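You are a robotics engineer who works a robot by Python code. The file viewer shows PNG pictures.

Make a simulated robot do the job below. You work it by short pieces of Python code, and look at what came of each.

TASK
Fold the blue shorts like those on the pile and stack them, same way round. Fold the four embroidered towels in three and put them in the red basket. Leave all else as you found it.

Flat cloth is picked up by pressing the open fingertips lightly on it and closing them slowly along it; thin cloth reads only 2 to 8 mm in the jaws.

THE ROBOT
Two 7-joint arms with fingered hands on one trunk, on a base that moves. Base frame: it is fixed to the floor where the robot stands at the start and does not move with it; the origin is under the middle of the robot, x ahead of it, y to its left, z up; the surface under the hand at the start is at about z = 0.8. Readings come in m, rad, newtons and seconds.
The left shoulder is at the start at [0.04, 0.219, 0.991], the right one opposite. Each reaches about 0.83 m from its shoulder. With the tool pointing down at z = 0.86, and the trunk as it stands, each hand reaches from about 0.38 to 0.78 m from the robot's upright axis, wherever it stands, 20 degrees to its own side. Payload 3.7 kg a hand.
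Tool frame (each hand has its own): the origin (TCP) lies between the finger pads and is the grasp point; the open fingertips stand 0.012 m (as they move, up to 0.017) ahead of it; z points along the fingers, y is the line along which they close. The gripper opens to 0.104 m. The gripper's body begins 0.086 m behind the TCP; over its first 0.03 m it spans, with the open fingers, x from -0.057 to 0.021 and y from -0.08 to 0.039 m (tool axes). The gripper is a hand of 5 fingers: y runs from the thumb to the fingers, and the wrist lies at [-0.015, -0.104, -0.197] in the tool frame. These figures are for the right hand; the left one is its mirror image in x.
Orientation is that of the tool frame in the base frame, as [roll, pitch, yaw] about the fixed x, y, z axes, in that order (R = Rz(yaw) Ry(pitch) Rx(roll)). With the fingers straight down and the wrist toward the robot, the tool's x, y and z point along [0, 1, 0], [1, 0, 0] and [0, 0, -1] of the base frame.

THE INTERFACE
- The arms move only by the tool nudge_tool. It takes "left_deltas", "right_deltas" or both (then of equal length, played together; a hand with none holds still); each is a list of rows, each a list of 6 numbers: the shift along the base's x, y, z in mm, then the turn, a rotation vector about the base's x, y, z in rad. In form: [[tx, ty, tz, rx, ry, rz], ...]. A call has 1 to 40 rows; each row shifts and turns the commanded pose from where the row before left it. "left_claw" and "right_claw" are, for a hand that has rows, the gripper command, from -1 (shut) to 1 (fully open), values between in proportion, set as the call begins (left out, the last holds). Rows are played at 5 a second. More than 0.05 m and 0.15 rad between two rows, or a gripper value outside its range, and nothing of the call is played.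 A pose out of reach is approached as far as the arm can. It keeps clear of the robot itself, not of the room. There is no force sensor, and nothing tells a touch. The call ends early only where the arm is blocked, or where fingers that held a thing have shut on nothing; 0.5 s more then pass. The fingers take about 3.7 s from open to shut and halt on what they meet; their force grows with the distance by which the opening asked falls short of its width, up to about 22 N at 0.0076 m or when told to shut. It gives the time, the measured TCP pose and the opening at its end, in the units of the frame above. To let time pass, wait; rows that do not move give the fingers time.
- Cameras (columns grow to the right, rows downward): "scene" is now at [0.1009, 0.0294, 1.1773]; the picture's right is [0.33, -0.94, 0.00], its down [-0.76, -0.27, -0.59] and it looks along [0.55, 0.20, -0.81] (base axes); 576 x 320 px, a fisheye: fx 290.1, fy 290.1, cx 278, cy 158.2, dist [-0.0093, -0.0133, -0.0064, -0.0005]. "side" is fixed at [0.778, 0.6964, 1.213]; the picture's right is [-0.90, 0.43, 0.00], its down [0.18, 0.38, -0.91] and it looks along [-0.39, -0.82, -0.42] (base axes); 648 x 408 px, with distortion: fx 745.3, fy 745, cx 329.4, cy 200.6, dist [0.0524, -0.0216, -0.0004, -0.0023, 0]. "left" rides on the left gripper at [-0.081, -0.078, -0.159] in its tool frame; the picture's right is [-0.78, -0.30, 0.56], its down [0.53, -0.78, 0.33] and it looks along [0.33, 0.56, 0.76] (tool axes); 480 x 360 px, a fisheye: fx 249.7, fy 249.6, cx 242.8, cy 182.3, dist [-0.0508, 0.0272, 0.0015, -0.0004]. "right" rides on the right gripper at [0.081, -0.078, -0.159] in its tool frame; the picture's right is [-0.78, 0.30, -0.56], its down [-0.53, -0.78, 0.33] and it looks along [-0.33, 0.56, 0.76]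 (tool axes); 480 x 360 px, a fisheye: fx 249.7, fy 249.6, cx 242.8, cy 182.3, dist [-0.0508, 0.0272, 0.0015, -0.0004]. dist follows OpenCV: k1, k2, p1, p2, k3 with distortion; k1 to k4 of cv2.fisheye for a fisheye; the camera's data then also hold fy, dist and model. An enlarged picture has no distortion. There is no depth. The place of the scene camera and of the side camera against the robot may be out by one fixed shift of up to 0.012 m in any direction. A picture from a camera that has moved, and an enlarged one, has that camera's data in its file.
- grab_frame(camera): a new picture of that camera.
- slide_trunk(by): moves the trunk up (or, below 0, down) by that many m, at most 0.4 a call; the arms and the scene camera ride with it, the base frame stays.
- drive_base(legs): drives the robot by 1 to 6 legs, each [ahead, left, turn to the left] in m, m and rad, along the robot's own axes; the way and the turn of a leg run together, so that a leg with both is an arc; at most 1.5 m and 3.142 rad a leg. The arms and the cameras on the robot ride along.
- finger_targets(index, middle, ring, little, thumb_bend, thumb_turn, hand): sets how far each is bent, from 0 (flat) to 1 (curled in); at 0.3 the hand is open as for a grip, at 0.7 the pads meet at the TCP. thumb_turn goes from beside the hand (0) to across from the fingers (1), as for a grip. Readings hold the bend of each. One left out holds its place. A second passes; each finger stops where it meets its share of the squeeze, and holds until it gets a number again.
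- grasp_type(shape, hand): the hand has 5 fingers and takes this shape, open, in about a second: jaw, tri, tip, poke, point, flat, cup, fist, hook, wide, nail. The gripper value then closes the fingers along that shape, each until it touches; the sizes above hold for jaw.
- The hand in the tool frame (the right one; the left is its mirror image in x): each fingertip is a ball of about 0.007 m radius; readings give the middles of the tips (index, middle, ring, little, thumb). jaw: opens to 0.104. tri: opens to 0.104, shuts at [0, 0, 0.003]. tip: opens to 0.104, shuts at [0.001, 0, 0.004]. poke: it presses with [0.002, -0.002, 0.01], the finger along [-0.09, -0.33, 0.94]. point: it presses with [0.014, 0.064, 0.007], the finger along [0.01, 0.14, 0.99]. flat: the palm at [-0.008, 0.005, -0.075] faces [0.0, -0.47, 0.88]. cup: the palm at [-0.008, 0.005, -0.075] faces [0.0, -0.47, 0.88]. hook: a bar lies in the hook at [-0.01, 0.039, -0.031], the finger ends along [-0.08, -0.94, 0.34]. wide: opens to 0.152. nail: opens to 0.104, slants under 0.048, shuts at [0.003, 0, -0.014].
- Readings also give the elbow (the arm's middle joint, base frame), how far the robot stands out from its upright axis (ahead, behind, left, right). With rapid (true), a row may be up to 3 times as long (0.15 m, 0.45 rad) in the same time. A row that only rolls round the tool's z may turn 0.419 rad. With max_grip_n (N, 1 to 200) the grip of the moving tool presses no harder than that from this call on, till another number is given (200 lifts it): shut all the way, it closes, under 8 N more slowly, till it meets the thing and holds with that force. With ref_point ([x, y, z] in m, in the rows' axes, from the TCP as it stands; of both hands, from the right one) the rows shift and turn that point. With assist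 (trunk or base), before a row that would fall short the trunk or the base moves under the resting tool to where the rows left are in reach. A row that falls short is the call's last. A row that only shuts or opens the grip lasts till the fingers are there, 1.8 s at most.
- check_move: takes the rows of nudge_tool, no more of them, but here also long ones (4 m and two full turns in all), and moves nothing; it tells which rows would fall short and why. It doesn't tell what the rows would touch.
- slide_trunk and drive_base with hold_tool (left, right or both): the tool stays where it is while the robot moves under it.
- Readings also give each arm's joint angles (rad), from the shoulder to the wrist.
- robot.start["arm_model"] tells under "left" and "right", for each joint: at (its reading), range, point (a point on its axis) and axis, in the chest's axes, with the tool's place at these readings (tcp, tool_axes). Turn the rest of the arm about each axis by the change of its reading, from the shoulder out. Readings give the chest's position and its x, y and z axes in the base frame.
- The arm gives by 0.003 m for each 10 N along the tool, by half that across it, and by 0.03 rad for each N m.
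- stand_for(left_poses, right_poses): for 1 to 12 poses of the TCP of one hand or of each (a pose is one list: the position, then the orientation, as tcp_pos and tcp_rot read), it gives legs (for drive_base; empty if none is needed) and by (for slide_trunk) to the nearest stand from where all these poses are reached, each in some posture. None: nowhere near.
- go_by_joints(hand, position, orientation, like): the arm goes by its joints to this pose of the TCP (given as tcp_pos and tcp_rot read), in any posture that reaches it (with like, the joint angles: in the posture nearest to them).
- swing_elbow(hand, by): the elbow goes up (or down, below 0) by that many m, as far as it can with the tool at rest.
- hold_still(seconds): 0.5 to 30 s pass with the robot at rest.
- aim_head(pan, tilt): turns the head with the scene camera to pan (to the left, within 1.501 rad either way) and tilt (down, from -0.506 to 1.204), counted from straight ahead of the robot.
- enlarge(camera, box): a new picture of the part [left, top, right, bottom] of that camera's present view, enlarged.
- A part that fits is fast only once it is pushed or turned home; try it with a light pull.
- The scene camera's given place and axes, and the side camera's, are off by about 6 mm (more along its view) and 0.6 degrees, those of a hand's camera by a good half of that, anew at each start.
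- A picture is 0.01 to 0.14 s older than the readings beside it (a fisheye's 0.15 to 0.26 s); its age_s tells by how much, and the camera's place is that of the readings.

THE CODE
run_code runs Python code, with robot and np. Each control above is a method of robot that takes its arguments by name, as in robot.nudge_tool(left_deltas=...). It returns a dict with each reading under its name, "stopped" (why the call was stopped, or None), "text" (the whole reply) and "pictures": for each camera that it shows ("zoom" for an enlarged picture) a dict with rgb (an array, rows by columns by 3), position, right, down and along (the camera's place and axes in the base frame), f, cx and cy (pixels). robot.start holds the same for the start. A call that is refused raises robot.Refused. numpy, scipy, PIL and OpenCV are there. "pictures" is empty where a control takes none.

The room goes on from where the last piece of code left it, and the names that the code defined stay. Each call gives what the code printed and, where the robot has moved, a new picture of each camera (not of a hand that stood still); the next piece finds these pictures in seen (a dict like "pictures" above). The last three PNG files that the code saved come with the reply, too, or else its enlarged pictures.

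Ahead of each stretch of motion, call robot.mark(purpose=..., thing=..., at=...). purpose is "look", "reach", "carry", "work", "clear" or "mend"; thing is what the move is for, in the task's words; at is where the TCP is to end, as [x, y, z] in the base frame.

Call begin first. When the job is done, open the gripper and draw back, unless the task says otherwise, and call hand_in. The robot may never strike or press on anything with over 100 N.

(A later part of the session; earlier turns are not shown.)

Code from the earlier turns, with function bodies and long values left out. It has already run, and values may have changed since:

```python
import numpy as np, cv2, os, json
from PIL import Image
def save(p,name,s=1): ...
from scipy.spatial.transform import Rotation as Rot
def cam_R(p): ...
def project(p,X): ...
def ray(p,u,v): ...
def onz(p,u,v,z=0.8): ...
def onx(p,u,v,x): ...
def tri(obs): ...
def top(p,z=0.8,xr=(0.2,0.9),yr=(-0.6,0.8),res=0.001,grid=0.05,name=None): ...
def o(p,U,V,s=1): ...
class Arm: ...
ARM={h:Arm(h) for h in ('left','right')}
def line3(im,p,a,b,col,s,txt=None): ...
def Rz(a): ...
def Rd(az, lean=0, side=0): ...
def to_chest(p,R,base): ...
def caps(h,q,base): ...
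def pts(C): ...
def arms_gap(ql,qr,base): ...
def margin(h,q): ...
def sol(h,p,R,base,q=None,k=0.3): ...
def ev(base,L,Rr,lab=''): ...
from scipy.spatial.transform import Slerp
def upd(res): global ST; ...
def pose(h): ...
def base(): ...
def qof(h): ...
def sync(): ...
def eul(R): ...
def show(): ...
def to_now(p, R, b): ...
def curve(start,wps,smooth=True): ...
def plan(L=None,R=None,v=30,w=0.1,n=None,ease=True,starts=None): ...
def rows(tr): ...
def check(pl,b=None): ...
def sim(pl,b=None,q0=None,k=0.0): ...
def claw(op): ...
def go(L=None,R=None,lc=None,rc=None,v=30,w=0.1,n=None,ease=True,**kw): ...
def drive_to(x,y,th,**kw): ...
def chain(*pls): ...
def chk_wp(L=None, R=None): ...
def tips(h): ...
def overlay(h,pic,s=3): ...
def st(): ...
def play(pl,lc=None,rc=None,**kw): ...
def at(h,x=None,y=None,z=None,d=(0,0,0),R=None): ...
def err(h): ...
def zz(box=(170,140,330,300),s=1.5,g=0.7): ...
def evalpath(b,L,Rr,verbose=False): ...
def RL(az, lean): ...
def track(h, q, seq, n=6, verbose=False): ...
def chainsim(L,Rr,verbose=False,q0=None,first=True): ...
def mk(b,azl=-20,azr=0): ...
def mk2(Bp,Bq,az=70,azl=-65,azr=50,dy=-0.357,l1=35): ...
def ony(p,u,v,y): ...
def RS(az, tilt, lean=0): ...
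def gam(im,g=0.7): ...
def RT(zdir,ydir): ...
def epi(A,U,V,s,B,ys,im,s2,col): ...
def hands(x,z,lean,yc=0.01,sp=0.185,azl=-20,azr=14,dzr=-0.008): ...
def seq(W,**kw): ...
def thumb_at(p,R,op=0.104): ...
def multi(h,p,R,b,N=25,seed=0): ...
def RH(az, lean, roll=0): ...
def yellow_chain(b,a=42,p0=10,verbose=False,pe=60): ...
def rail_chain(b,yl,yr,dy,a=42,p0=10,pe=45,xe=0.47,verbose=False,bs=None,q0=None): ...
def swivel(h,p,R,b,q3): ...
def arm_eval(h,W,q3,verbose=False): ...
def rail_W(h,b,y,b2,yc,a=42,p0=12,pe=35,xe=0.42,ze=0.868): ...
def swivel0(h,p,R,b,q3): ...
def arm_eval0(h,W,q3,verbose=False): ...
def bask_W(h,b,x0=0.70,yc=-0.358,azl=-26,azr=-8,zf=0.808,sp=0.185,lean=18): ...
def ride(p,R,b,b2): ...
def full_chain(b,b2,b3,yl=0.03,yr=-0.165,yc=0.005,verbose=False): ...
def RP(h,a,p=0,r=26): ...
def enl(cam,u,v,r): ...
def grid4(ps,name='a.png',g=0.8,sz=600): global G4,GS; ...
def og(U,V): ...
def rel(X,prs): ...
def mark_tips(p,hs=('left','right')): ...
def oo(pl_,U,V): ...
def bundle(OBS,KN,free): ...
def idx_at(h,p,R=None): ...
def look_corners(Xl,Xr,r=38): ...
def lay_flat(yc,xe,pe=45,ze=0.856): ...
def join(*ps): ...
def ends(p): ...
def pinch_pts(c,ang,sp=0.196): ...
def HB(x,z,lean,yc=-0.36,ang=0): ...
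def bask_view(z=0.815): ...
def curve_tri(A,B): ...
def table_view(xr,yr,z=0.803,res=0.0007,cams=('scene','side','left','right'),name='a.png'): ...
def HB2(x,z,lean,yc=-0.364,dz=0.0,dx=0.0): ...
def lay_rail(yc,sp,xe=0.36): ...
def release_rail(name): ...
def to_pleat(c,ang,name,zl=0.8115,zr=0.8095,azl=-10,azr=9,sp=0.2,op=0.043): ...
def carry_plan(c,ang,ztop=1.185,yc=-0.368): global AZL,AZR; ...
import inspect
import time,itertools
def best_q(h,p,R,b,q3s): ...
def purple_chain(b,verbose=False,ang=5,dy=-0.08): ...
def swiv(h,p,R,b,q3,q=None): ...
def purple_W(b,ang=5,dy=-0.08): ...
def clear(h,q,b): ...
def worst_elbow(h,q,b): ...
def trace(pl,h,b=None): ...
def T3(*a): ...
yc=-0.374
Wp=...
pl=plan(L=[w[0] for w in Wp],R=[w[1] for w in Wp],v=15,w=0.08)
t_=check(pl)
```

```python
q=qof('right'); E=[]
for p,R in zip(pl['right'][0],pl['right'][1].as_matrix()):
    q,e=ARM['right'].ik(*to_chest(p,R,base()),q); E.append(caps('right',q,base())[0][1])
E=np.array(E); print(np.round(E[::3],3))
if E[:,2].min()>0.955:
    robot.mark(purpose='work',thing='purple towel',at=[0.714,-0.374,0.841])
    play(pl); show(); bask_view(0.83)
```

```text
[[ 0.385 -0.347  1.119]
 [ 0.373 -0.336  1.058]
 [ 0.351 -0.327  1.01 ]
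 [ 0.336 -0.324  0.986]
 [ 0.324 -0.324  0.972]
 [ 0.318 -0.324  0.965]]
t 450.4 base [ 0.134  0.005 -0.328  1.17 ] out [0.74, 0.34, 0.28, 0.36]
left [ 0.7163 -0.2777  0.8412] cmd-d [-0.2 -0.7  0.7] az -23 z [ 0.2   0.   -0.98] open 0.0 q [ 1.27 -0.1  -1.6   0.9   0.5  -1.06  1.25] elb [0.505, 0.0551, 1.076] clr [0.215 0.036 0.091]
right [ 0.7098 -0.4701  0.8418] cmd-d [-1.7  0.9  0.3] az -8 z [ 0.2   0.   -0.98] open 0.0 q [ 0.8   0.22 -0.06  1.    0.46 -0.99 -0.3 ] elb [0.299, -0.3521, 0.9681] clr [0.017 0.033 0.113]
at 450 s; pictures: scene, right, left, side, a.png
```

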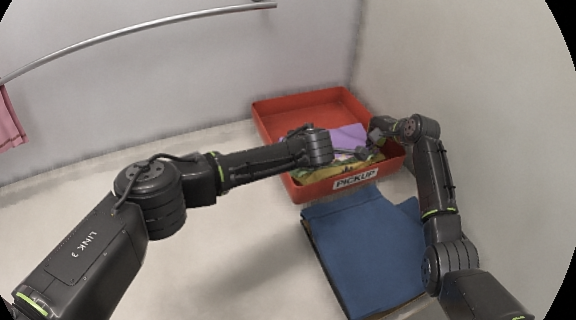

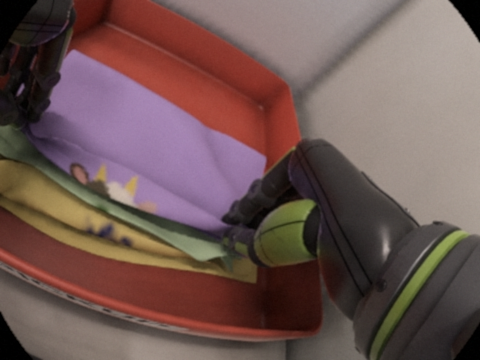

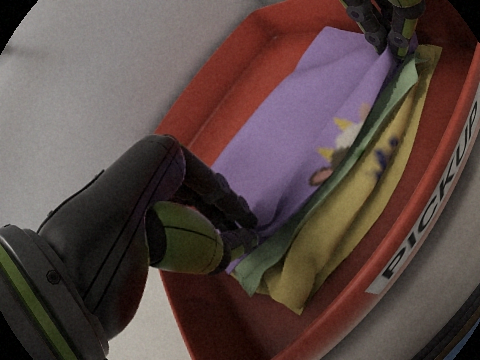

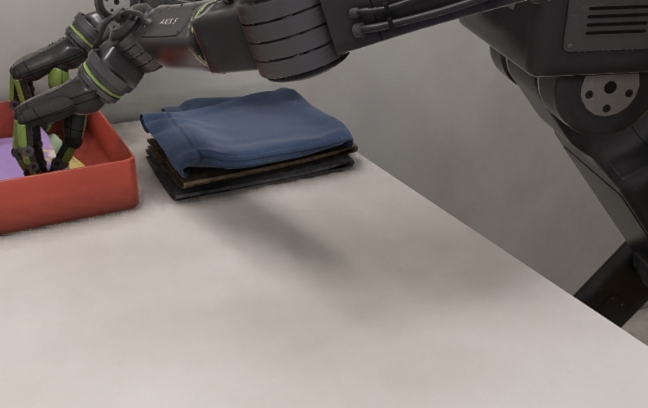

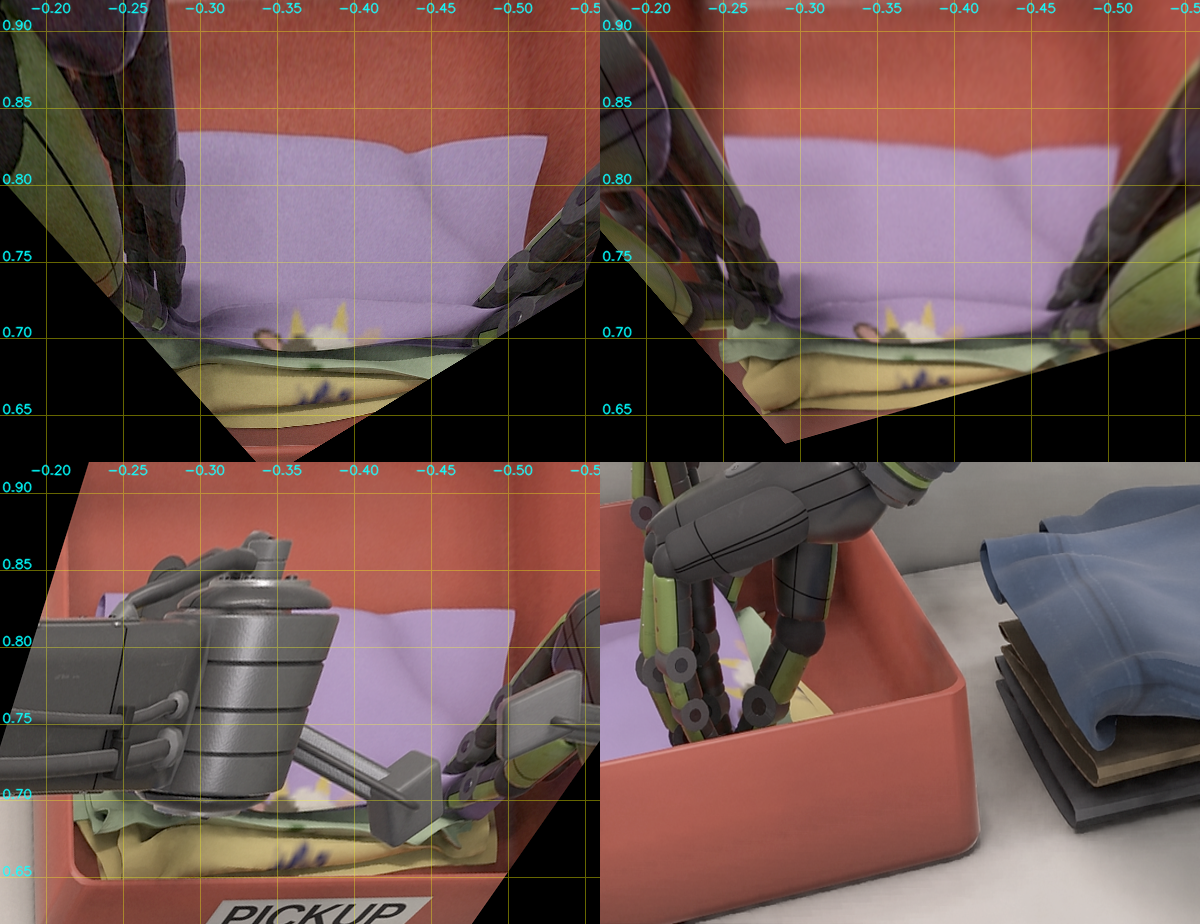

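```python
p1=plan(L=[at('left',d=(-0.002,0,0.003))],R=[at('right',d=(-0.002,0,0.003))],n=5,ease=False)
e=ends(p1)
W={'left':[(e['left'][0]+[0,0,0.03],e['left'][1]),(e['left'][0]+[0,0.025,0.08],RL(-19,18)),(e['left'][0]+[0.03,0.15,0.16],RL(-12,36))],
   'right':[(e['right'][0]+[0,0,0.03],e['right'][1]),(e['right'][0]+[0,0.012,0.08],RL(-6,18)),(e['right'][0]+[0.0,0.08,0.17],RL(-2,36))]}
p2=plan(L=W['left'],R=W['right'],v=24,starts=e)
pl=join(p1,p2); sim(pl); trace(pl,'right'); t_=check(pl); print(len(pl['left'][0]),t_)
if 'every row' in t_:
    robot.mark(purpose='clear',thing='purple towel',at=pl['left'][0][-1].round(3).tolist())
    play(pl,lc=0.036,rc=0.036); show(); bask_view(0.83)
```

```text
sim left maxerr 0.000 minclr(wall,tab,chest) [0.215 0.032 0.09 ] margin 0.29 qend [ 1.46  0.39 -1.65  1.73  0.18 -1.51  1.53]
 sim right maxerr 0.000 minclr(wall,tab,chest) [0.016 0.003 0.09 ] margin 0.56 qend [ 0.67  0.16 -0.02  1.6   0.48 -1.03 -0.22]
 gap 0.011
right elbow y [-0.355 -0.355 -0.355 -0.355 -0.355 -0.355 -0.356 -0.358 -0.36  -0.36  -0.359 -0.357 -0.354 -0.35  -0.345 -0.339 -0.334 -0.331] 
 worst [-0.463 -0.463 -0.464 -0.464 -0.465 -0.465 -0.467 -0.471 -0.478 -0.484 -0.489 -0.494 -0.497 -0.499 -0.501 -0.502 -0.503 -0.503]
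18 every row is in reach
t 455.9 base [ 0.134  0.006 -0.328  1.17 ] out [0.72, 0.34, 0.38, 0.34]
left [ 0.7446 -0.127   1.0037] cmd-d [0.1 0.  0.2] az -15 z [ 0.58 -0.   -0.81] open 0.035 q [ 1.46  0.4  -1.64  1.73  0.19 -1.51  1.52] elb [0.5559, 0.2029, 1.136] clr [0.237 0.149 0.168]
right [ 0.7072 -0.3904  1.0146] cmd-d [-2.3  0.6  0.1] az -3 z [ 0.58  0.   -0.81] open 0.0364 q [ 0.68  0.22 -0.08  1.61  0.51 -1.02 -0.15] elb [0.2749, -0.344, 0.9419] clr [0.084 0.008 0.103]
at 456 s; pictures: scene, right, left, side, a.png
```

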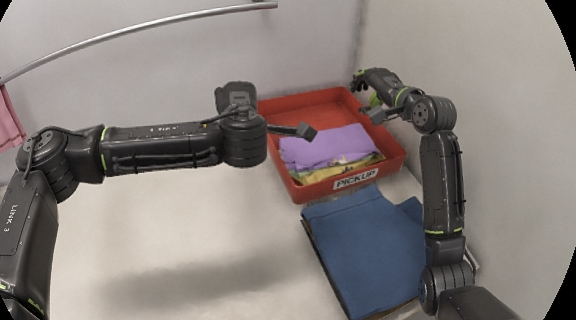

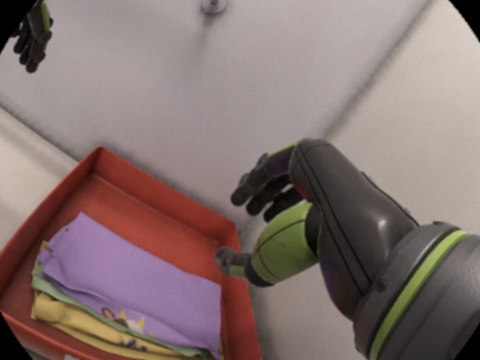

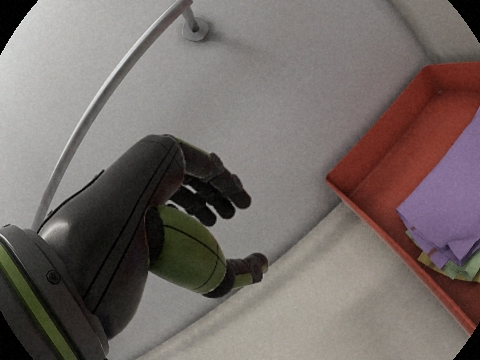

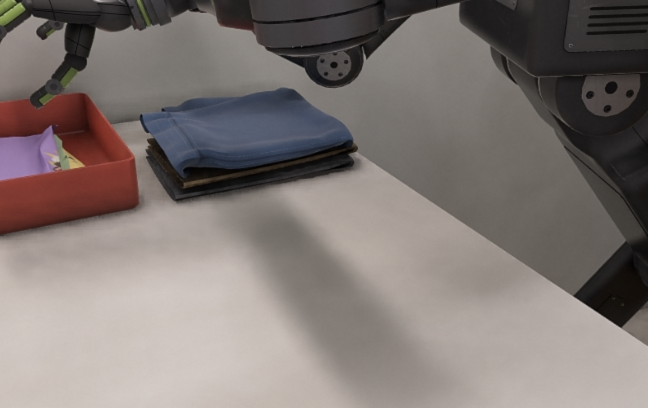

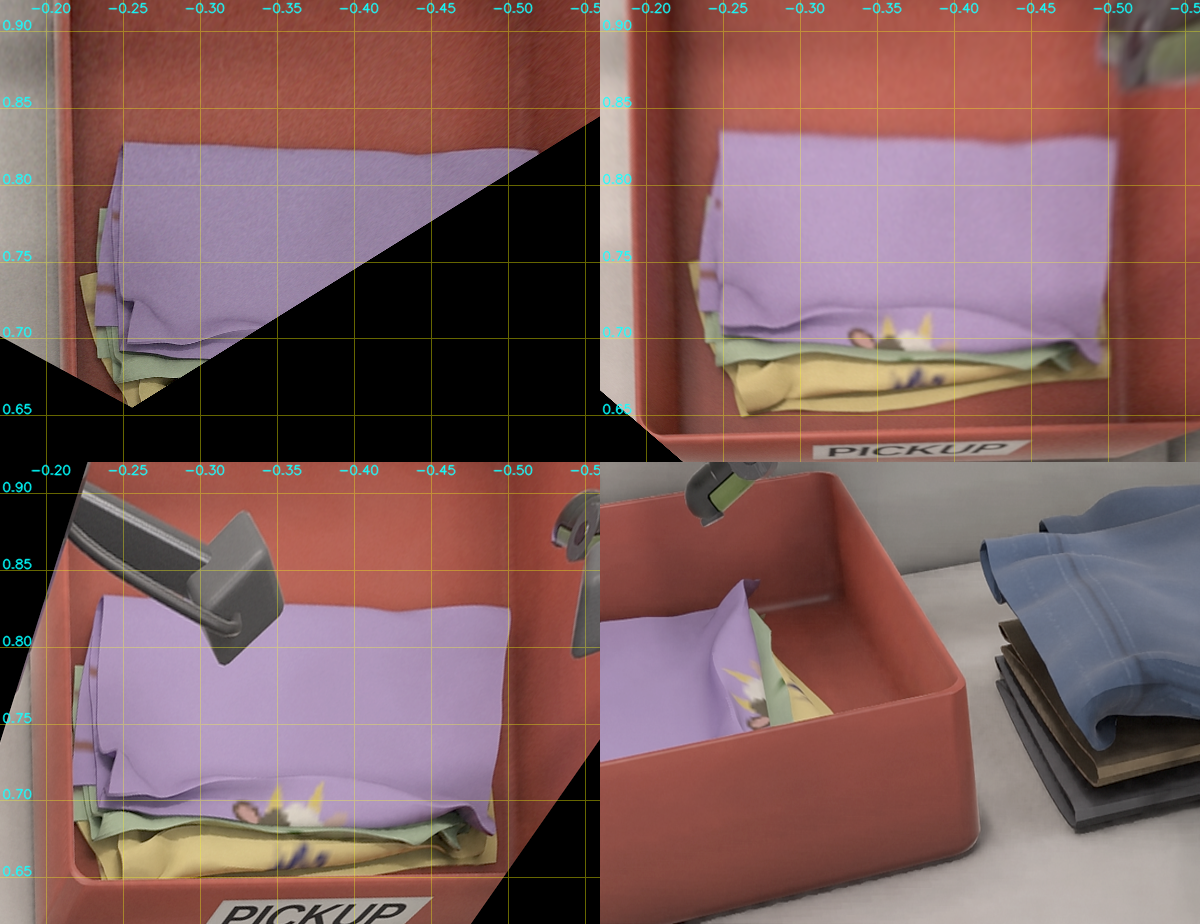

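```python
def worst_chain(h,q,seq,n=4):
    W_=[];C=[];E=[];M=[]
    for (p0,R0,b0),(p1,R1,b1) in zip(seq[:-1],seq[1:]):
        sl=Slerp([0,1],Rot.from_matrix(np.array([R0,R1]))); w=[]
        for t in np.linspace(0,1,n+1)[1:]:
            b=tuple(np.array(b0)*(1-t)+np.array(b1)*t); p=np.array(p0)*(1-t)+np.array(p1)*t
            q,e=ARM[h].ik(*to_chest(p,sl(t).as_matrix(),b),q); w.append(worst_elbow(h,q,b)); C.append(clear(h,q,b)); E.append(e); M.append(margin(h,q).min())
        W_.append(max(w))
    return np.array(W_),np.min(C,0),max(E),min(M),q
def pink_W(b,s,ye=0.46):
    yc=ye+0.13-s; b2=(b[0]-0.17,b[1],b[2],b[3]); b0=base()
    L=[(*pose('left'),b0),ride(*pose('left'),b0,b),([0.76,0.58,0.99],RP('left',22,20),b),([0.79,yc+0.16,1.05],RP('left',42),b),([0.858,yc+0.125,1.05],RP('left',42),b),
       ([0.858-0.2,yc+0.105,1.05],RP('left',42),b2),([0.59,yc+0.094,1.03],RP('left',42,12),b2),([0.48,yc+0.097,0.94],RP('left',42,38),b2),([0.36,yc+0.097,0.84],RP('left',42,64),b2),([0.375,yc+0.133,0.89],RP('left',34,62,42),b2),([0.48,yc+0.1,0.812],Rd(-10),b2)]
    R_=[(*pose('right'),b0),ride(*pose('right'),b0,b),([0.80,ye-0.05,1.12],RP('right',42),b),([0.87,ye+0.015,1.135],RP('right',42),b),([0.87,ye+0.015-s,1.135],RP('right',42),b),([0.858,yc-0.125,1.05],RP('right',42),b),
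       ([0.858-0.2,yc-0.105,1.05],RP('right',42),b2),([0.59,yc-0.094,1.03],RP('right',42,12),b2),([0.48,yc-0.097,0.94],RP('right',42,38),b2),([0.36,yc-0.097,0.84],RP('right',42,64),b2),([0.375,yc-0.133,0.89],RP('right',34,62,42),b2),([0.48,yc-0.1,0.812],Rd(9),b2)]
    return L,R_
res=[]
for bx,by,th,s in itertools.product((0.08,0.11,0.14),(0.2,0.25,0.3),(0.0,0.12,0.24),(0.28,0.36)):
    b=(bx,by,th,base()[3]); L,R_=pink_W(b,s)
    wl,cl_,el,ml,_=worst_chain('left',qof('left'),L); wr,cr_,er,mr,_=worst_chain('right',qof('right'),R_)
    sc=min(0.812-0.06-wl.max(),0.05-10*el,0.05-10*er,ml/5,mr/5,cl_[2],cr_[2])
    res.append((sc,(bx,by,th,s),round(wl.max(),3),np.round(cl_,3),round(el,3),round(ml,2),np.round(cr_,3),round(er,3),round(mr,2)))
res.sort(key=lambda x:-x[0])
for r in res[:14]: print(round(r[0],3),*r[1:])
```

```text
0.007 (0.08, 0.3, 0.24, 0.28) 0.726 [0.038 0.077 0.106] 0.0 0.41 [ 0.115 -0.005  0.008] 0.0 0.03
0.007 (0.08, 0.3, 0.24, 0.36) 0.725 [0.042 0.077 0.085] 0.0 0.23 [ 0.115 -0.005  0.008] 0.0 0.03
0.006 (0.08, 0.3, 0.12, 0.28) 0.739 [0.028 0.077 0.139] 0.0 0.39 [ 0.115 -0.001  0.017] 0.0 0.03
0.006 (0.08, 0.3, 0.12, 0.36) 0.739 [0.03  0.077 0.114] 0.0 0.36 [ 0.115 -0.001  0.017] 0.0 0.03
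0.006 (0.08, 0.25, 0.24, 0.28) 0.706 [0.046 0.077 0.117] 0.0 0.43 [ 0.115 -0.005  0.016] 0.001 0.03
0.006 (0.08, 0.25, 0.24, 0.36) 0.692 [0.075 0.077 0.098] 0.0 0.35 [ 0.115 -0.005  0.016] 0.001 0.03
0.005 (0.11, 0.25, 0.24, 0.36) 0.71 [0.061 0.077 0.113] 0.0 0.43 [ 0.115 -0.005  0.005] 0.0 0.03
-0.003 (0.11, 0.3, 0.12, 0.28) 0.755 [0.013 0.077 0.124] 0.0 0.4 [ 0.115 -0.001  0.007] 0.0 0.04
-0.003 (0.11, 0.3, 0.12, 0.36) 0.755 [0.013 0.077 0.114] 0.0 0.35 [ 0.115 -0.001  0.007] 0.0 0.04
-0.004 (0.14, 0.2, 0.24, 0.28) 0.702 [0.05  0.077 0.136] 0.0 0.39 [ 0.115 -0.007 -0.004] 0.0 0.03
-0.004 (0.14, 0.2, 0.24, 0.36) 0.689 [0.08  0.077 0.111] 0.0 0.38 [ 0.115 -0.007 -0.004] 0.0 0.03
-0.004 (0.11, 0.3, 0.24, 0.28) 0.741 [0.028 0.077 0.122] 0.0 0.43 [ 0.115 -0.005 -0.004] 0.0 0.03
-0.004 (0.11, 0.3, 0.24, 0.36) 0.741 [0.029 0.077 0.098] 0.0 0.38 [ 0.115 -0.005 -0.004] 0.0 0.03
-0.006 (0.14, 0.25, 0.12, 0.28) 0.737 [0.027 0.077 0.105] 0.0 0.28 [ 0.115 -0.001 -0.006] 0.0 0.03
at 456 s; pictures: none, as the robot has not moved
```

```python
for q3 in (-0.3,-0.45,-0.6):
    qq,_=swiv('right',*pose('right'),base(),q3); print(q3,np.round(qq,2),np.round(caps('right',qq,base())[0][1],3),np.round(clear('right',qq,base()),3))
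qr,_=swiv('right',*pose('right'),base(),-0.45)
res=[]
for bx,by,th,s in itertools.product((0.06,0.09,0.12),(0.2,0.25,0.3),(0.0,0.12,0.24),(0.28,0.36)):
    b=(bx,by,th,base()[3]); L,R_=pink_W(b,s)
    wl,cl_,el,ml,_=worst_chain('left',qof('left'),L); wr,cr_,er,mr,_=worst_chain('right',qr,R_)
    sc=min(0.812-0.06-wl.max(),0.06-10*el,0.06-10*er,ml/5,mr/5,cl_[2],cr_[2])
    res.append((sc,(bx,by,th,s),round(wl.max(),3),np.round(cl_,3),round(el,3),round(ml,2),np.round(cr_,3),round(er,3),round(mr,2)))
res.sort(key=lambda x:-x[0])
for r in res[:10]: print(round(r[0],3),*r[1:])
b=(*res[0][1][:3],base()[3]); L,R_=pink_W(b,res[0][1][3]); _=track('right',qr,R_,verbose=True); _=track('left',qof('left'),L,verbose=True)
```

```text
-0.3 [ 0.71  0.41 -0.29  1.61  0.57 -0.91  0.06] [ 0.256 -0.394  0.96 ] [0.083 0.032 0.144]
-0.45 [ 0.76  0.52 -0.44  1.61  0.59 -0.84  0.21] [ 0.246 -0.422  0.98 ] [0.083 0.053 0.168]
-0.6 [ 0.82  0.61 -0.58  1.61  0.6  -0.77  0.34] [ 0.239 -0.445  1.001] [0.06  0.076 0.188]
0.007 (0.06, 0.3, 0.24, 0.28) 0.718 [0.036 0.077 0.09 ] 0.0 0.25 [0.115 0.021 0.007] 0.0 0.04
0.007 (0.09, 0.3, 0.24, 0.36) 0.729 [0.038 0.077 0.09 ] 0.0 0.29 [0.115 0.021 0.015] 0.0 0.03
0.007 (0.09, 0.3, 0.12, 0.28) 0.744 [0.024 0.077 0.144] 0.0 0.4 [0.115 0.021 0.018] 0.0 0.03
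0.007 (0.09, 0.3, 0.12, 0.36) 0.744 [0.024 0.077 0.119] 0.0 0.37 [0.115 0.021 0.018] 0.0 0.03
0.007 (0.09, 0.3, 0.24, 0.28) 0.729 [0.035 0.077 0.112] 0.0 0.43 [0.115 0.021 0.013] 0.0 0.03
0.006 (0.09, 0.25, 0.24, 0.28) 0.71 [0.042 0.077 0.124] 0.0 0.43 [0.115 0.021 0.006] 0.0 0.03
0.006 (0.09, 0.25, 0.24, 0.36) 0.698 [0.071 0.077 0.103] 0.0 0.4 [0.115 0.021 0.016] 0.0 0.03
0.006 (0.06, 0.3, 0.24, 0.36) 0.715 [0.049 0.077 0.016] 0.005 0.03 [0.115 0.021 0.029] 0.0 0.04
0.005 (0.12, 0.25, 0.24, 0.36) 0.715 [0.055 0.077 0.117] 0.0 0.43 [0.115 0.021 0.005] 0.0 0.03
0.004 (0.12, 0.25, 0.12, 0.28) 0.729 [0.033 0.077 0.124] 0.0 0.35 [0.115 0.021 0.004] 0.001 0.03
   r [0.76 0.27 1.01] [ 0.76  0.52 -0.44  1.61  0.59 -0.83  0.21] e 0.000 [0.142 0.034 0.168] m 0.78
   r [0.8  0.41 1.12] [ 0.82 -0.35 -0.03  1.32 -0.73 -0.69  1.51] e 0.000 [0.185 0.084 0.023] m 0.06
   r [0.87 0.48 1.14] [ 1.26 -0.34  0.    0.52 -1.19 -0.53  2.15] e 0.000 [0.115 0.021 0.035] m 0.04
   r [0.87 0.2  1.14] [ 0.88  0.11  0.1   1.32 -0.01 -0.68  1.12] e 0.000 [0.115 0.021 0.065] m 0.08
   r [0.86 0.19 1.05] [ 0.71  0.12  0.12  1.33  0.01 -0.51  1.12] e 0.000 [0.117 0.033 0.086] m 0.51
   r [0.66 0.21 1.05] [ 0.63  0.05  0.13  1.48 -0.06 -0.58  1.13] e 0.000 [0.16  0.069 0.063] m 0.45
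   r [0.59 0.22 1.03] [ 0.52 -0.02  0.12  1.78 -0.1  -0.97  1.13] e 0.000 [0.338 0.089 0.036] m 0.38
   r [0.48 0.21 0.94] [ 0.36 -0.08  0.12  2.04 -0.12 -1.52  1.13] e 0.000 [0.413 0.103 0.015] m 0.32
   r [0.36 0.21 0.84] [ 0.17 -0.15  0.13  2.14 -0.13 -1.86  1.13] e 0.000 [0.521 0.095 0.008] m 0.14
   r [0.38 0.18 0.89] [ 0.27  0.02  0.05  2.21 -0.14 -1.97  0.95] e 0.000 [0.582 0.104 0.013] m 0.04
   r [0.48 0.21 0.81] [ 0.42  0.26 -0.22  1.67  0.15 -1.41  0.32] e 0.000 [0.458 0.077 0.054] m 0.14
   l [0.65 0.52 1.  ] [ 1.46  0.39 -1.64  1.72  0.19 -1.5   1.52] e 0.000 [0.07  0.163 0.168] m 0.43
   l [0.76 0.58 0.99] [ 1.14  0.43 -1.26  1.27 -0.09 -0.8   2.4 ] e 0.000 [0.049 0.165 0.163] m 0.60
   l [0.79 0.47 1.05] [ 1.17  0.27 -1.2   1.11 -0.27 -0.45  2.51] e 0.000 [0.068 0.137 0.139] m 0.50
   l [0.86 0.44 1.05] [ 1.26 -0.15 -0.87  0.38 -0.84 -0.11  2.73] e 0.000 [0.121 0.102 0.09 ] m 0.25
   l [0.66 0.42 1.05] [ 1.2   0.02 -1.13  0.79 -0.39 -0.37  2.53] e 0.000 [0.16  0.116 0.093] m 0.30
   l [0.59 0.4  1.03] [ 1.23  0.23 -1.3   1.27  0.09 -0.73  2.3 ] e 0.000 [0.119 0.185 0.111] m 0.47
   l [0.48 0.41 0.94] [ 1.21  0.39 -1.38  1.6   0.55 -1.08  2.18] e 0.000 [0.075 0.166 0.141] m 0.67
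   l [0.36 0.41 0.84] [ 1.12  0.45 -1.43  1.74  0.85 -1.29  2.16] e 0.000 [0.05  0.095 0.161] m 0.72
   l [0.38 0.44 0.89] [ 1.28  0.49 -1.47  1.8   0.83 -1.37  1.95] e 0.000 [0.037 0.104 0.167] m 0.64
   l [0.48 0.41 0.81] [ 1.31  0.17 -1.7   1.14  0.92 -0.81  0.85] e 0.000 [0.057 0.077 0.13 ] m 0.57
at 456 s; pictures: none, as the robot has not moved
```

```python
Z=enl('side',290,100,80); Image.fromarray(Z['rgb']).save('a.png')
Ps=robot.grab_frame(camera='side')['pictures']['side']
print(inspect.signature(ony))
print('elbow bottom',ony(Ps,336,87,-0.31),ony(Ps,336,87,-0.344))
b=(0.09,0.26,0.2,base()[3]); b0=np.array(base())
for t in np.linspace(0,1,9):
    bb=tuple(b0*(1-t)+np.array(b)*t); print(np.round(caps('right',qof('right'),bb)[0][1],3),np.round(clear('right',qof('right'),bb),3),np.round(caps('left',qof('left'),bb)[0][1],3),np.round(clear('left',qof('left'),bb),3))
```

```text
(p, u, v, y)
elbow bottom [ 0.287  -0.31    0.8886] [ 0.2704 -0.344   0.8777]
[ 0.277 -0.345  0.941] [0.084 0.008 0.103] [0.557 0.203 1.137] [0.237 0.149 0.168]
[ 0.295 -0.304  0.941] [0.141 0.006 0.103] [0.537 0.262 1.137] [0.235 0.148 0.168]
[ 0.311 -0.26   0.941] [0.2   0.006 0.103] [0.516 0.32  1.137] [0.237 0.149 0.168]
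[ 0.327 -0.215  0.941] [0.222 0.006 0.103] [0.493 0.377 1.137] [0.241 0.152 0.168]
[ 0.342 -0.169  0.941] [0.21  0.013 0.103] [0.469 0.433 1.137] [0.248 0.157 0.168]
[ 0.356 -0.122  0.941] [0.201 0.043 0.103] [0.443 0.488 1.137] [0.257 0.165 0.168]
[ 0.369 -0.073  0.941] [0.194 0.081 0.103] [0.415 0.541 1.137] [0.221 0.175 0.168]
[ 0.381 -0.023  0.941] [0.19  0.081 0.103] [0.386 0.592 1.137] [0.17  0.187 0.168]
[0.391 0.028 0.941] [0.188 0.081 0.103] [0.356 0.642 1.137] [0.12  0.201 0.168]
at 456 s; pictures: a.png
```

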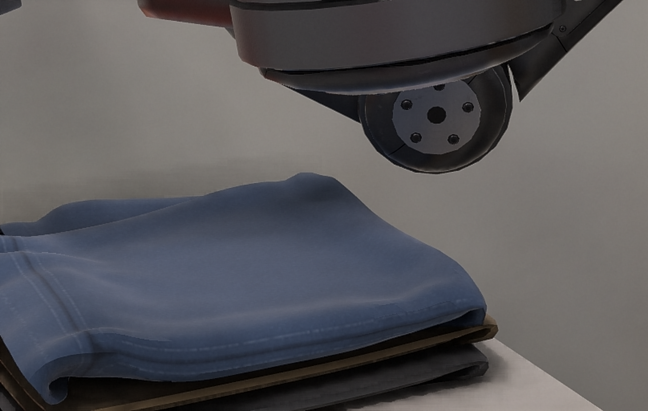

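```python
robot.mark(purpose='reach',thing='pink towel',at=[0.87,0.475,1.135])
r_=upd(robot.swing_elbow(hand='right',by=0.06)); sync()
bK=(0.09,0.26,0.2,base()[3]); b0=np.array(base())
cl_=np.min([clear(h,qof(h),tuple(b0*(1-t)+np.array(bK)*t)) for h in ('left','right') for t in np.linspace(0,1,11)],0); print(np.round(cl_,3))
if cl_.min()>0.03: drive_to(*bK[:3])
show()
```

```text
[0.064 0.062 0.168]
t 459.5 base [0.093 0.261 0.186 1.169] out [0.72, 0.34, 0.38, 0.46]
left [0.6894 0.4475 1.0033] cmd-d [0. 0. 0.] az 15 z [ 0.51  0.29 -0.81] open 0.035 q [ 1.46  0.4  -1.64  1.73  0.18 -1.51  1.52] elb [0.3621, 0.6422, 1.1351] clr [0.122 0.197 0.169]
right [0.7875 0.1999 1.0151] cmd-d [0. 0. 0.] az 27 z [ 0.51  0.29 -0.81] open 0.0364 q [ 0.81  0.59 -0.55  1.61  0.6  -0.79  0.3 ] elb [0.4039, -0.073, 0.9971] clr [0.187 0.104 0.183]
at 459 s; pictures: scene, right, left, side
```

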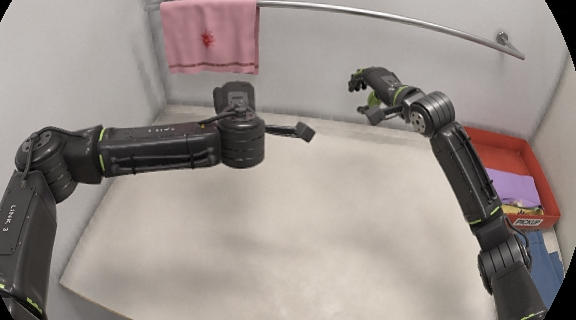

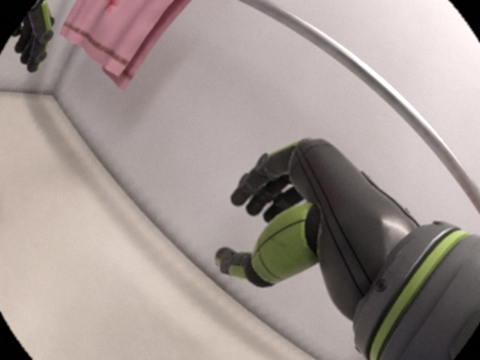

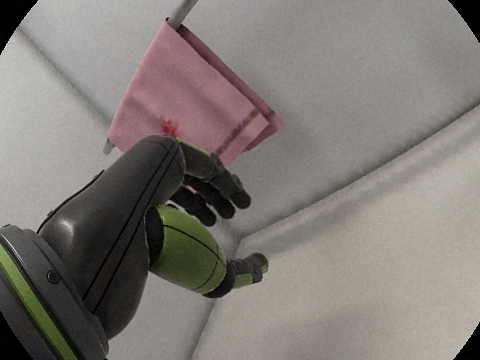

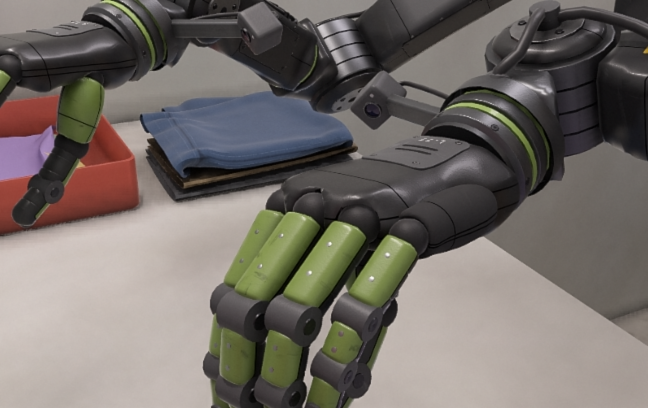

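```python
ps=[enl('left',262,125,32),enl('right',118,65,32),enl('scene',212,42,58),enl('left',178,28,30)]
grid4(ps,g=0.7)
```

```text
at 459 s; pictures: a.png
```

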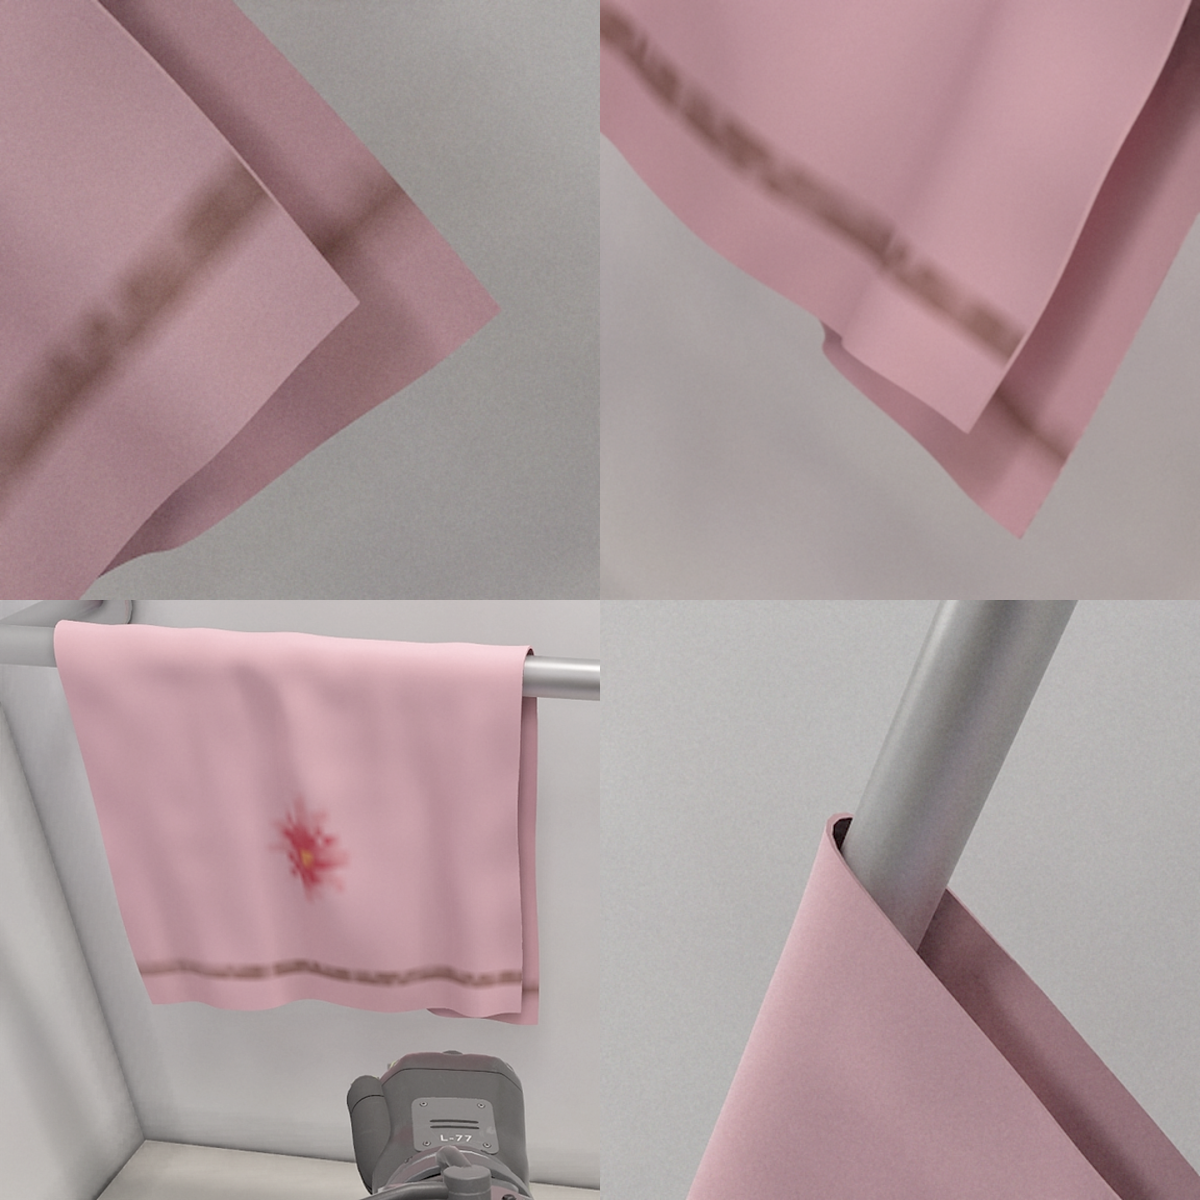

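```python
print('front R',tri([og(358,302),og(967,433)]),tri([og(358,302),og(967,433),og(521,1013)]))
print('back R',tri([og(500,310),og(1020,539)]),tri([og(500,310),og(1020,539),og(538,1024)]))
print('top R',tri([og(840,815),og(530,647)]))
print('front L',tri([og(153,1003),o(seen['right'],61,33,1)]))
for x in (0.85,0.86,0.87): print(x,onx(*og(153,1003),x),onx(*og(60,622),x+0.015),onx(*og(530,647),x+0.015),onx(*og(521,1013),x))
```

```text
front R (array([0.8503, 0.4528, 1.0204]), [0.0026, 0.0025]) (array([0.8628, 0.465 , 1.0161]), [0.0057, 0.0022, 0.0046])
back R (array([0.8699, 0.4472, 1.0022]), [0.0021, 0.0021]) (array([0.885 , 0.4602, 0.9966]), [0.0056, 0.0021, 0.0045])
top R (array([0.8565, 0.4465, 1.218 ]), [0.0043, 0.0043])
front L (array([0.8668, 0.7262, 0.9947]), [0.0012, 0.0012])
0.85 [0.85   0.7158 1.003 ] [0.865  0.7127 1.2154] [0.865  0.453  1.2147] [0.85   0.4658 1.0202]
0.86 [0.86   0.7225 0.9973] [0.875  0.7192 1.2131] [0.875  0.4556 1.2123] [0.86   0.4686 1.0148]
0.87 [0.87   0.7292 0.9916] [0.885  0.7258 1.2107] [0.885  0.4582 1.2099] [0.87   0.4715 1.0094]
at 459 s; pictures: none, as the robot has not moved
```

```python
show()
def hand_top(p,R,x0=0.845,x1=0.89):
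    g=np.array(list(itertools.product(np.linspace(-0.058,0.024,5),np.linspace(-0.068,0.074,9),np.linspace(-0.129,0.011,9))))
    P_=np.array(p)+g@R.T; m=(P_[:,0]>x0)&(P_[:,0]<x1); return P_[m,2].max() if m.any() else 0
for a,roll in ((42,10),(52,10),(52,18),(60,12)):
    Rg=RP('right',a,0,roll)
    WR=[([0.815,0.29,1.07],RP('right',a-12,14,50)),([0.852,0.39,1.122],RP('right',a,0,roll+5)),([0.866,0.482,1.128],Rg)]
    WL=[([0.725,0.51,0.985],RP('left',10,35,62)),([0.755,0.555,0.965],RP('left',18,28,42)),([0.76,0.56,0.96],RP('left',20,25,36))]
    pl=plan(L=WL,R=WR,v=22,w=0.13); print(a,roll,'top',round(max(hand_top(p,R) for p,R in zip(pl['right'][0],pl['right'][1].as_matrix())),3),len(pl['left'][0])); sim(pl)
trace(pl,'left')
print(np.round(pose('right')[1],2),np.round(RP('right',40,14,50),2),np.round(pose('left')[1],2),np.round(RP('left',10,35,62),2),sep='\n')
```

```text
t 459.5 base [0.093 0.261 0.186 1.169] out [0.72, 0.34, 0.38, 0.46]
left [0.6894 0.4475 1.0033] cmd-d [0. 0. 0.] az 15 z [ 0.51  0.29 -0.81] open 0.035 q [ 1.46  0.4  -1.64  1.73  0.18 -1.51  1.52] elb [0.3621, 0.6422, 1.1351] clr [0.122 0.197 0.169]
right [0.7875 0.1999 1.0151] cmd-d [0. 0. 0.] az 27 z [ 0.51  0.29 -0.81] open 0.0364 q [ 0.81  0.59 -0.55  1.61  0.6  -0.79  0.3 ] elb [0.4039, -0.073, 0.9971] clr [0.187 0.104 0.183]
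42 10 top 1.174 22
 sim left maxerr 0.000 minclr(wall,tab,chest) [0.062 0.147 0.169] margin 0.50 qend [ 1.14  0.63 -1.37  1.45 -0.09 -0.86  2.34]
 sim right maxerr 0.000 minclr(wall,tab,chest) [0.119 0.044 0.036] margin 0.03 qend [ 1.37 -0.37 -0.83  0.3  -0.76 -0.69  2.89]
 gap -0.003
52 10 top 1.184 22
 sim left maxerr 0.000 minclr(wall,tab,chest) [0.062 0.147 0.169] margin 0.50 qend [ 1.14  0.63 -1.37  1.45 -0.09 -0.86  2.34]
 sim right maxerr 0.000 minclr(wall,tab,chest) [0.116 0.038 0.053] margin 0.03 qend [ 1.21 -0.37 -0.22  0.56 -0.88 -0.45  2.33]
 gap 0.022
52 18 top 1.196 22
 sim left maxerr 0.000 minclr(wall,tab,chest) [0.062 0.147 0.169] margin 0.50 qend [ 1.14  0.63 -1.37  1.45 -0.09 -0.86  2.34]
 sim right maxerr 0.000 minclr(wall,tab,chest) [0.116 0.029 0.06 ] margin 0.03 qend [ 1.23 -0.37 -0.23  0.56 -0.79 -0.5   2.13]
 gap 0.023
60 12 top 1.193 21
 sim left maxerr 0.000 minclr(wall,tab,chest) [0.062 0.147 0.169] margin 0.50 qend [ 1.14  0.63 -1.37  1.45 -0.09 -0.86  2.34]
 sim right maxerr 0.000 minclr(wall,tab,chest) [0.112 0.031 0.068] margin 0.04 qend [ 1.2  -0.36 -0.06  0.6  -0.46 -0.36  1.75]
 gap 0.047
left elbow y [0.641 0.645 0.652 0.662 0.671 0.679 0.686 0.692 0.696 0.699 0.7   0.7   0.7   0.7   0.699 0.698 0.698 0.697 0.697 0.696 0.696] 
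 worst [0.641 0.645 0.652 0.662 0.671 0.679 0.686 0.692 0.697 0.7   0.701 0.702 0.702 0.702 0.702 0.701 0.701 0.701 0.701 0.701 0.701]
[[-0.47  0.72  0.51]
 [ 0.88  0.37  0.29]
 [ 0.02  0.58 -0.81]]
[[ 0.16  0.77  0.62]
 [ 0.77 -0.49  0.41]
 [ 0.62  0.41 -0.66]]
[[-0.33  0.79  0.51]
 [ 0.94  0.21  0.29]
 [ 0.12  0.57 -0.81]]
[[-0.27  0.64  0.72]
 [ 0.88  0.46 -0.08]
 [-0.38  0.61 -0.69]]
at 459 s; pictures: none, as the robot has not moved
```

```python
a,roll=58,10; Rg=RP('right',a,0,roll)
WR=[([0.815,0.285,1.065],RP('right',46,14,48)),([0.850,0.375,1.115],RP('right',a,0,roll+5)),([0.864,0.425,1.122],Rg)]
WL=[([0.725,0.51,0.985],RP('left',10,35,62)),([0.755,0.555,0.965],RP('left',18,28,42)),([0.76,0.56,0.96],RP('left',20,25,36))]
pl=plan(L=WL,R=WR,v=22,w=0.14); sim(pl); print(len(pl['left'][0]),check(pl))
p2=plan(L=[WL[-1]],R=[([0.866,0.482,1.122],Rg)],v=15,starts=ends(pl)); pj=join(pl,p2); sim(pj); print(check(pj))
print(round(max(hand_top(p,R) for p,R in zip(pj['right'][0],pj['right'][1].as_matrix())),3))
for op in (0.06,0.07):
    print(op,[np.round(np.array([0.866,0.482,1.122])+Rg@np.array(t),3) for t in ([0.006,op/2+0.007,0.004],[-0.028,op/2+0.008,0.0],[0,-op/2-0.008,0.003])])
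```

```text
sim left maxerr 0.000 minclr(wall,tab,chest) [0.062 0.147 0.169] margin 0.50 qend [ 1.14  0.63 -1.37  1.45 -0.09 -0.86  2.34]
 sim right maxerr 0.000 minclr(wall,tab,chest) [0.116 0.041 0.061] margin 0.12 qend [ 1.03 -0.28 -0.1   0.91 -0.26 -0.47  1.59]
 gap 0.068
18 every row is in reach
 sim left maxerr 0.000 minclr(wall,tab,chest) [0.062 0.147 0.169] margin 0.50 qend [ 1.14  0.63 -1.37  1.45 -0.09 -0.86  2.34]
 sim right maxerr 0.000 minclr(wall,tab,chest) [0.114 0.041 0.061] margin 0.03 qend [ 1.19 -0.37 -0.08  0.59 -0.63 -0.35  1.95]
 gap 0.038
every row is in reach
1.177
0.06 [array([0.899, 0.467, 1.131]), array([0.898, 0.457, 1.098]), array([0.835, 0.504, 1.118])]
0.07 [array([0.904, 0.464, 1.131]), array([0.902, 0.455, 1.098]), array([0.831, 0.507, 1.118])]
at 459 s; pictures: scene, side
```

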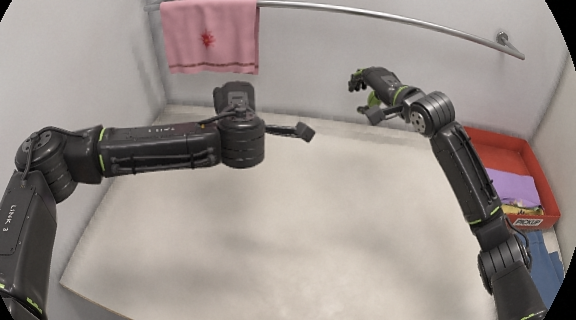

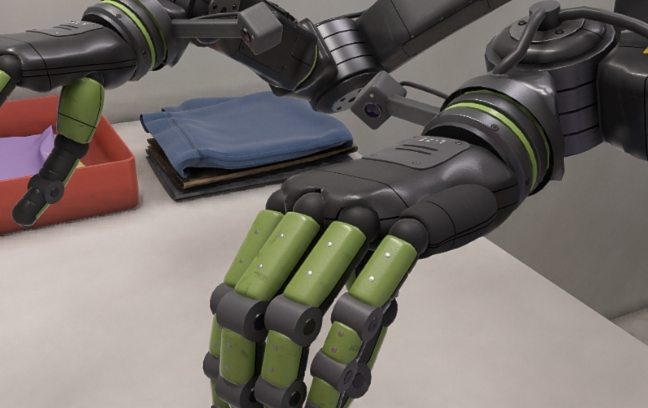

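```python
pl=plan(L=WL+[WL[-1]],R=WR+[([0.866,0.482,1.122],Rg)],v=22,w=0.14); sim(pl); t_=check(pl); print(len(pl['left'][0]),t_)
if 'every row' in t_:
    robot.mark(purpose='reach',thing='pink towel',at=[0.866,0.482,1.122])
    play(pl,rc=0.07,lc=0.036); show(); print(np.round(tips('right'),3))
    pics={c:robot.grab_frame(camera=c)['pictures'][c] for c in ('left','right','scene')}
    ps=[]
    for c_ in ('right','left','scene'):
        u,v=project(pics[c_],pose('right')[0]); ps.append(enl(c_,u,v,{'right':85,'left':70,'scene':40}[c_]))
    ps.append(ps[0]); grid4(ps,g=0.7)
```

```text
sim left maxerr 0.000 minclr(wall,tab,chest) [0.062 0.147 0.169] margin 0.50 qend [ 1.14  0.63 -1.37  1.45 -0.09 -0.86  2.34]
 sim right maxerr 0.000 minclr(wall,tab,chest) [0.114 0.041 0.062] margin 0.03 qend [ 1.19 -0.37 -0.08  0.59 -0.63 -0.35  1.95]
 gap 0.038
21 every row is in reach
t 464.6 base [0.093 0.264 0.186 1.169] out [0.85, 0.34, 0.47, 0.28]
left [0.7598 0.5604 0.9597] cmd-d [-0.2  0.4 -0.3] az 54 z [ 0.76 -0.28 -0.58] open 0.035 q [ 1.14  0.63 -1.36  1.47 -0.08 -0.88  2.33] elb [0.2973, 0.6981, 1.0621] clr [0.063 0.151 0.195]
right [0.8658 0.4823 1.1214] cmd-d [-0.2  0.3 -0.6] az -32 z [ 0.53  0.84 -0.15] open 0.0689 q [ 1.26 -0.17 -0.77  0.64 -0.35 -0.48  2.42] elb [0.452, 0.174, 1.0889] clr [0.116 0.037 0.089]
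[[0.904 0.464 1.13 ]
 [0.903 0.461 1.114]
 [0.901 0.455 1.097]
 [0.896 0.441 1.085]
 [0.831 0.507 1.117]]
at 465 s; pictures: scene, right, left, side, a.png
```

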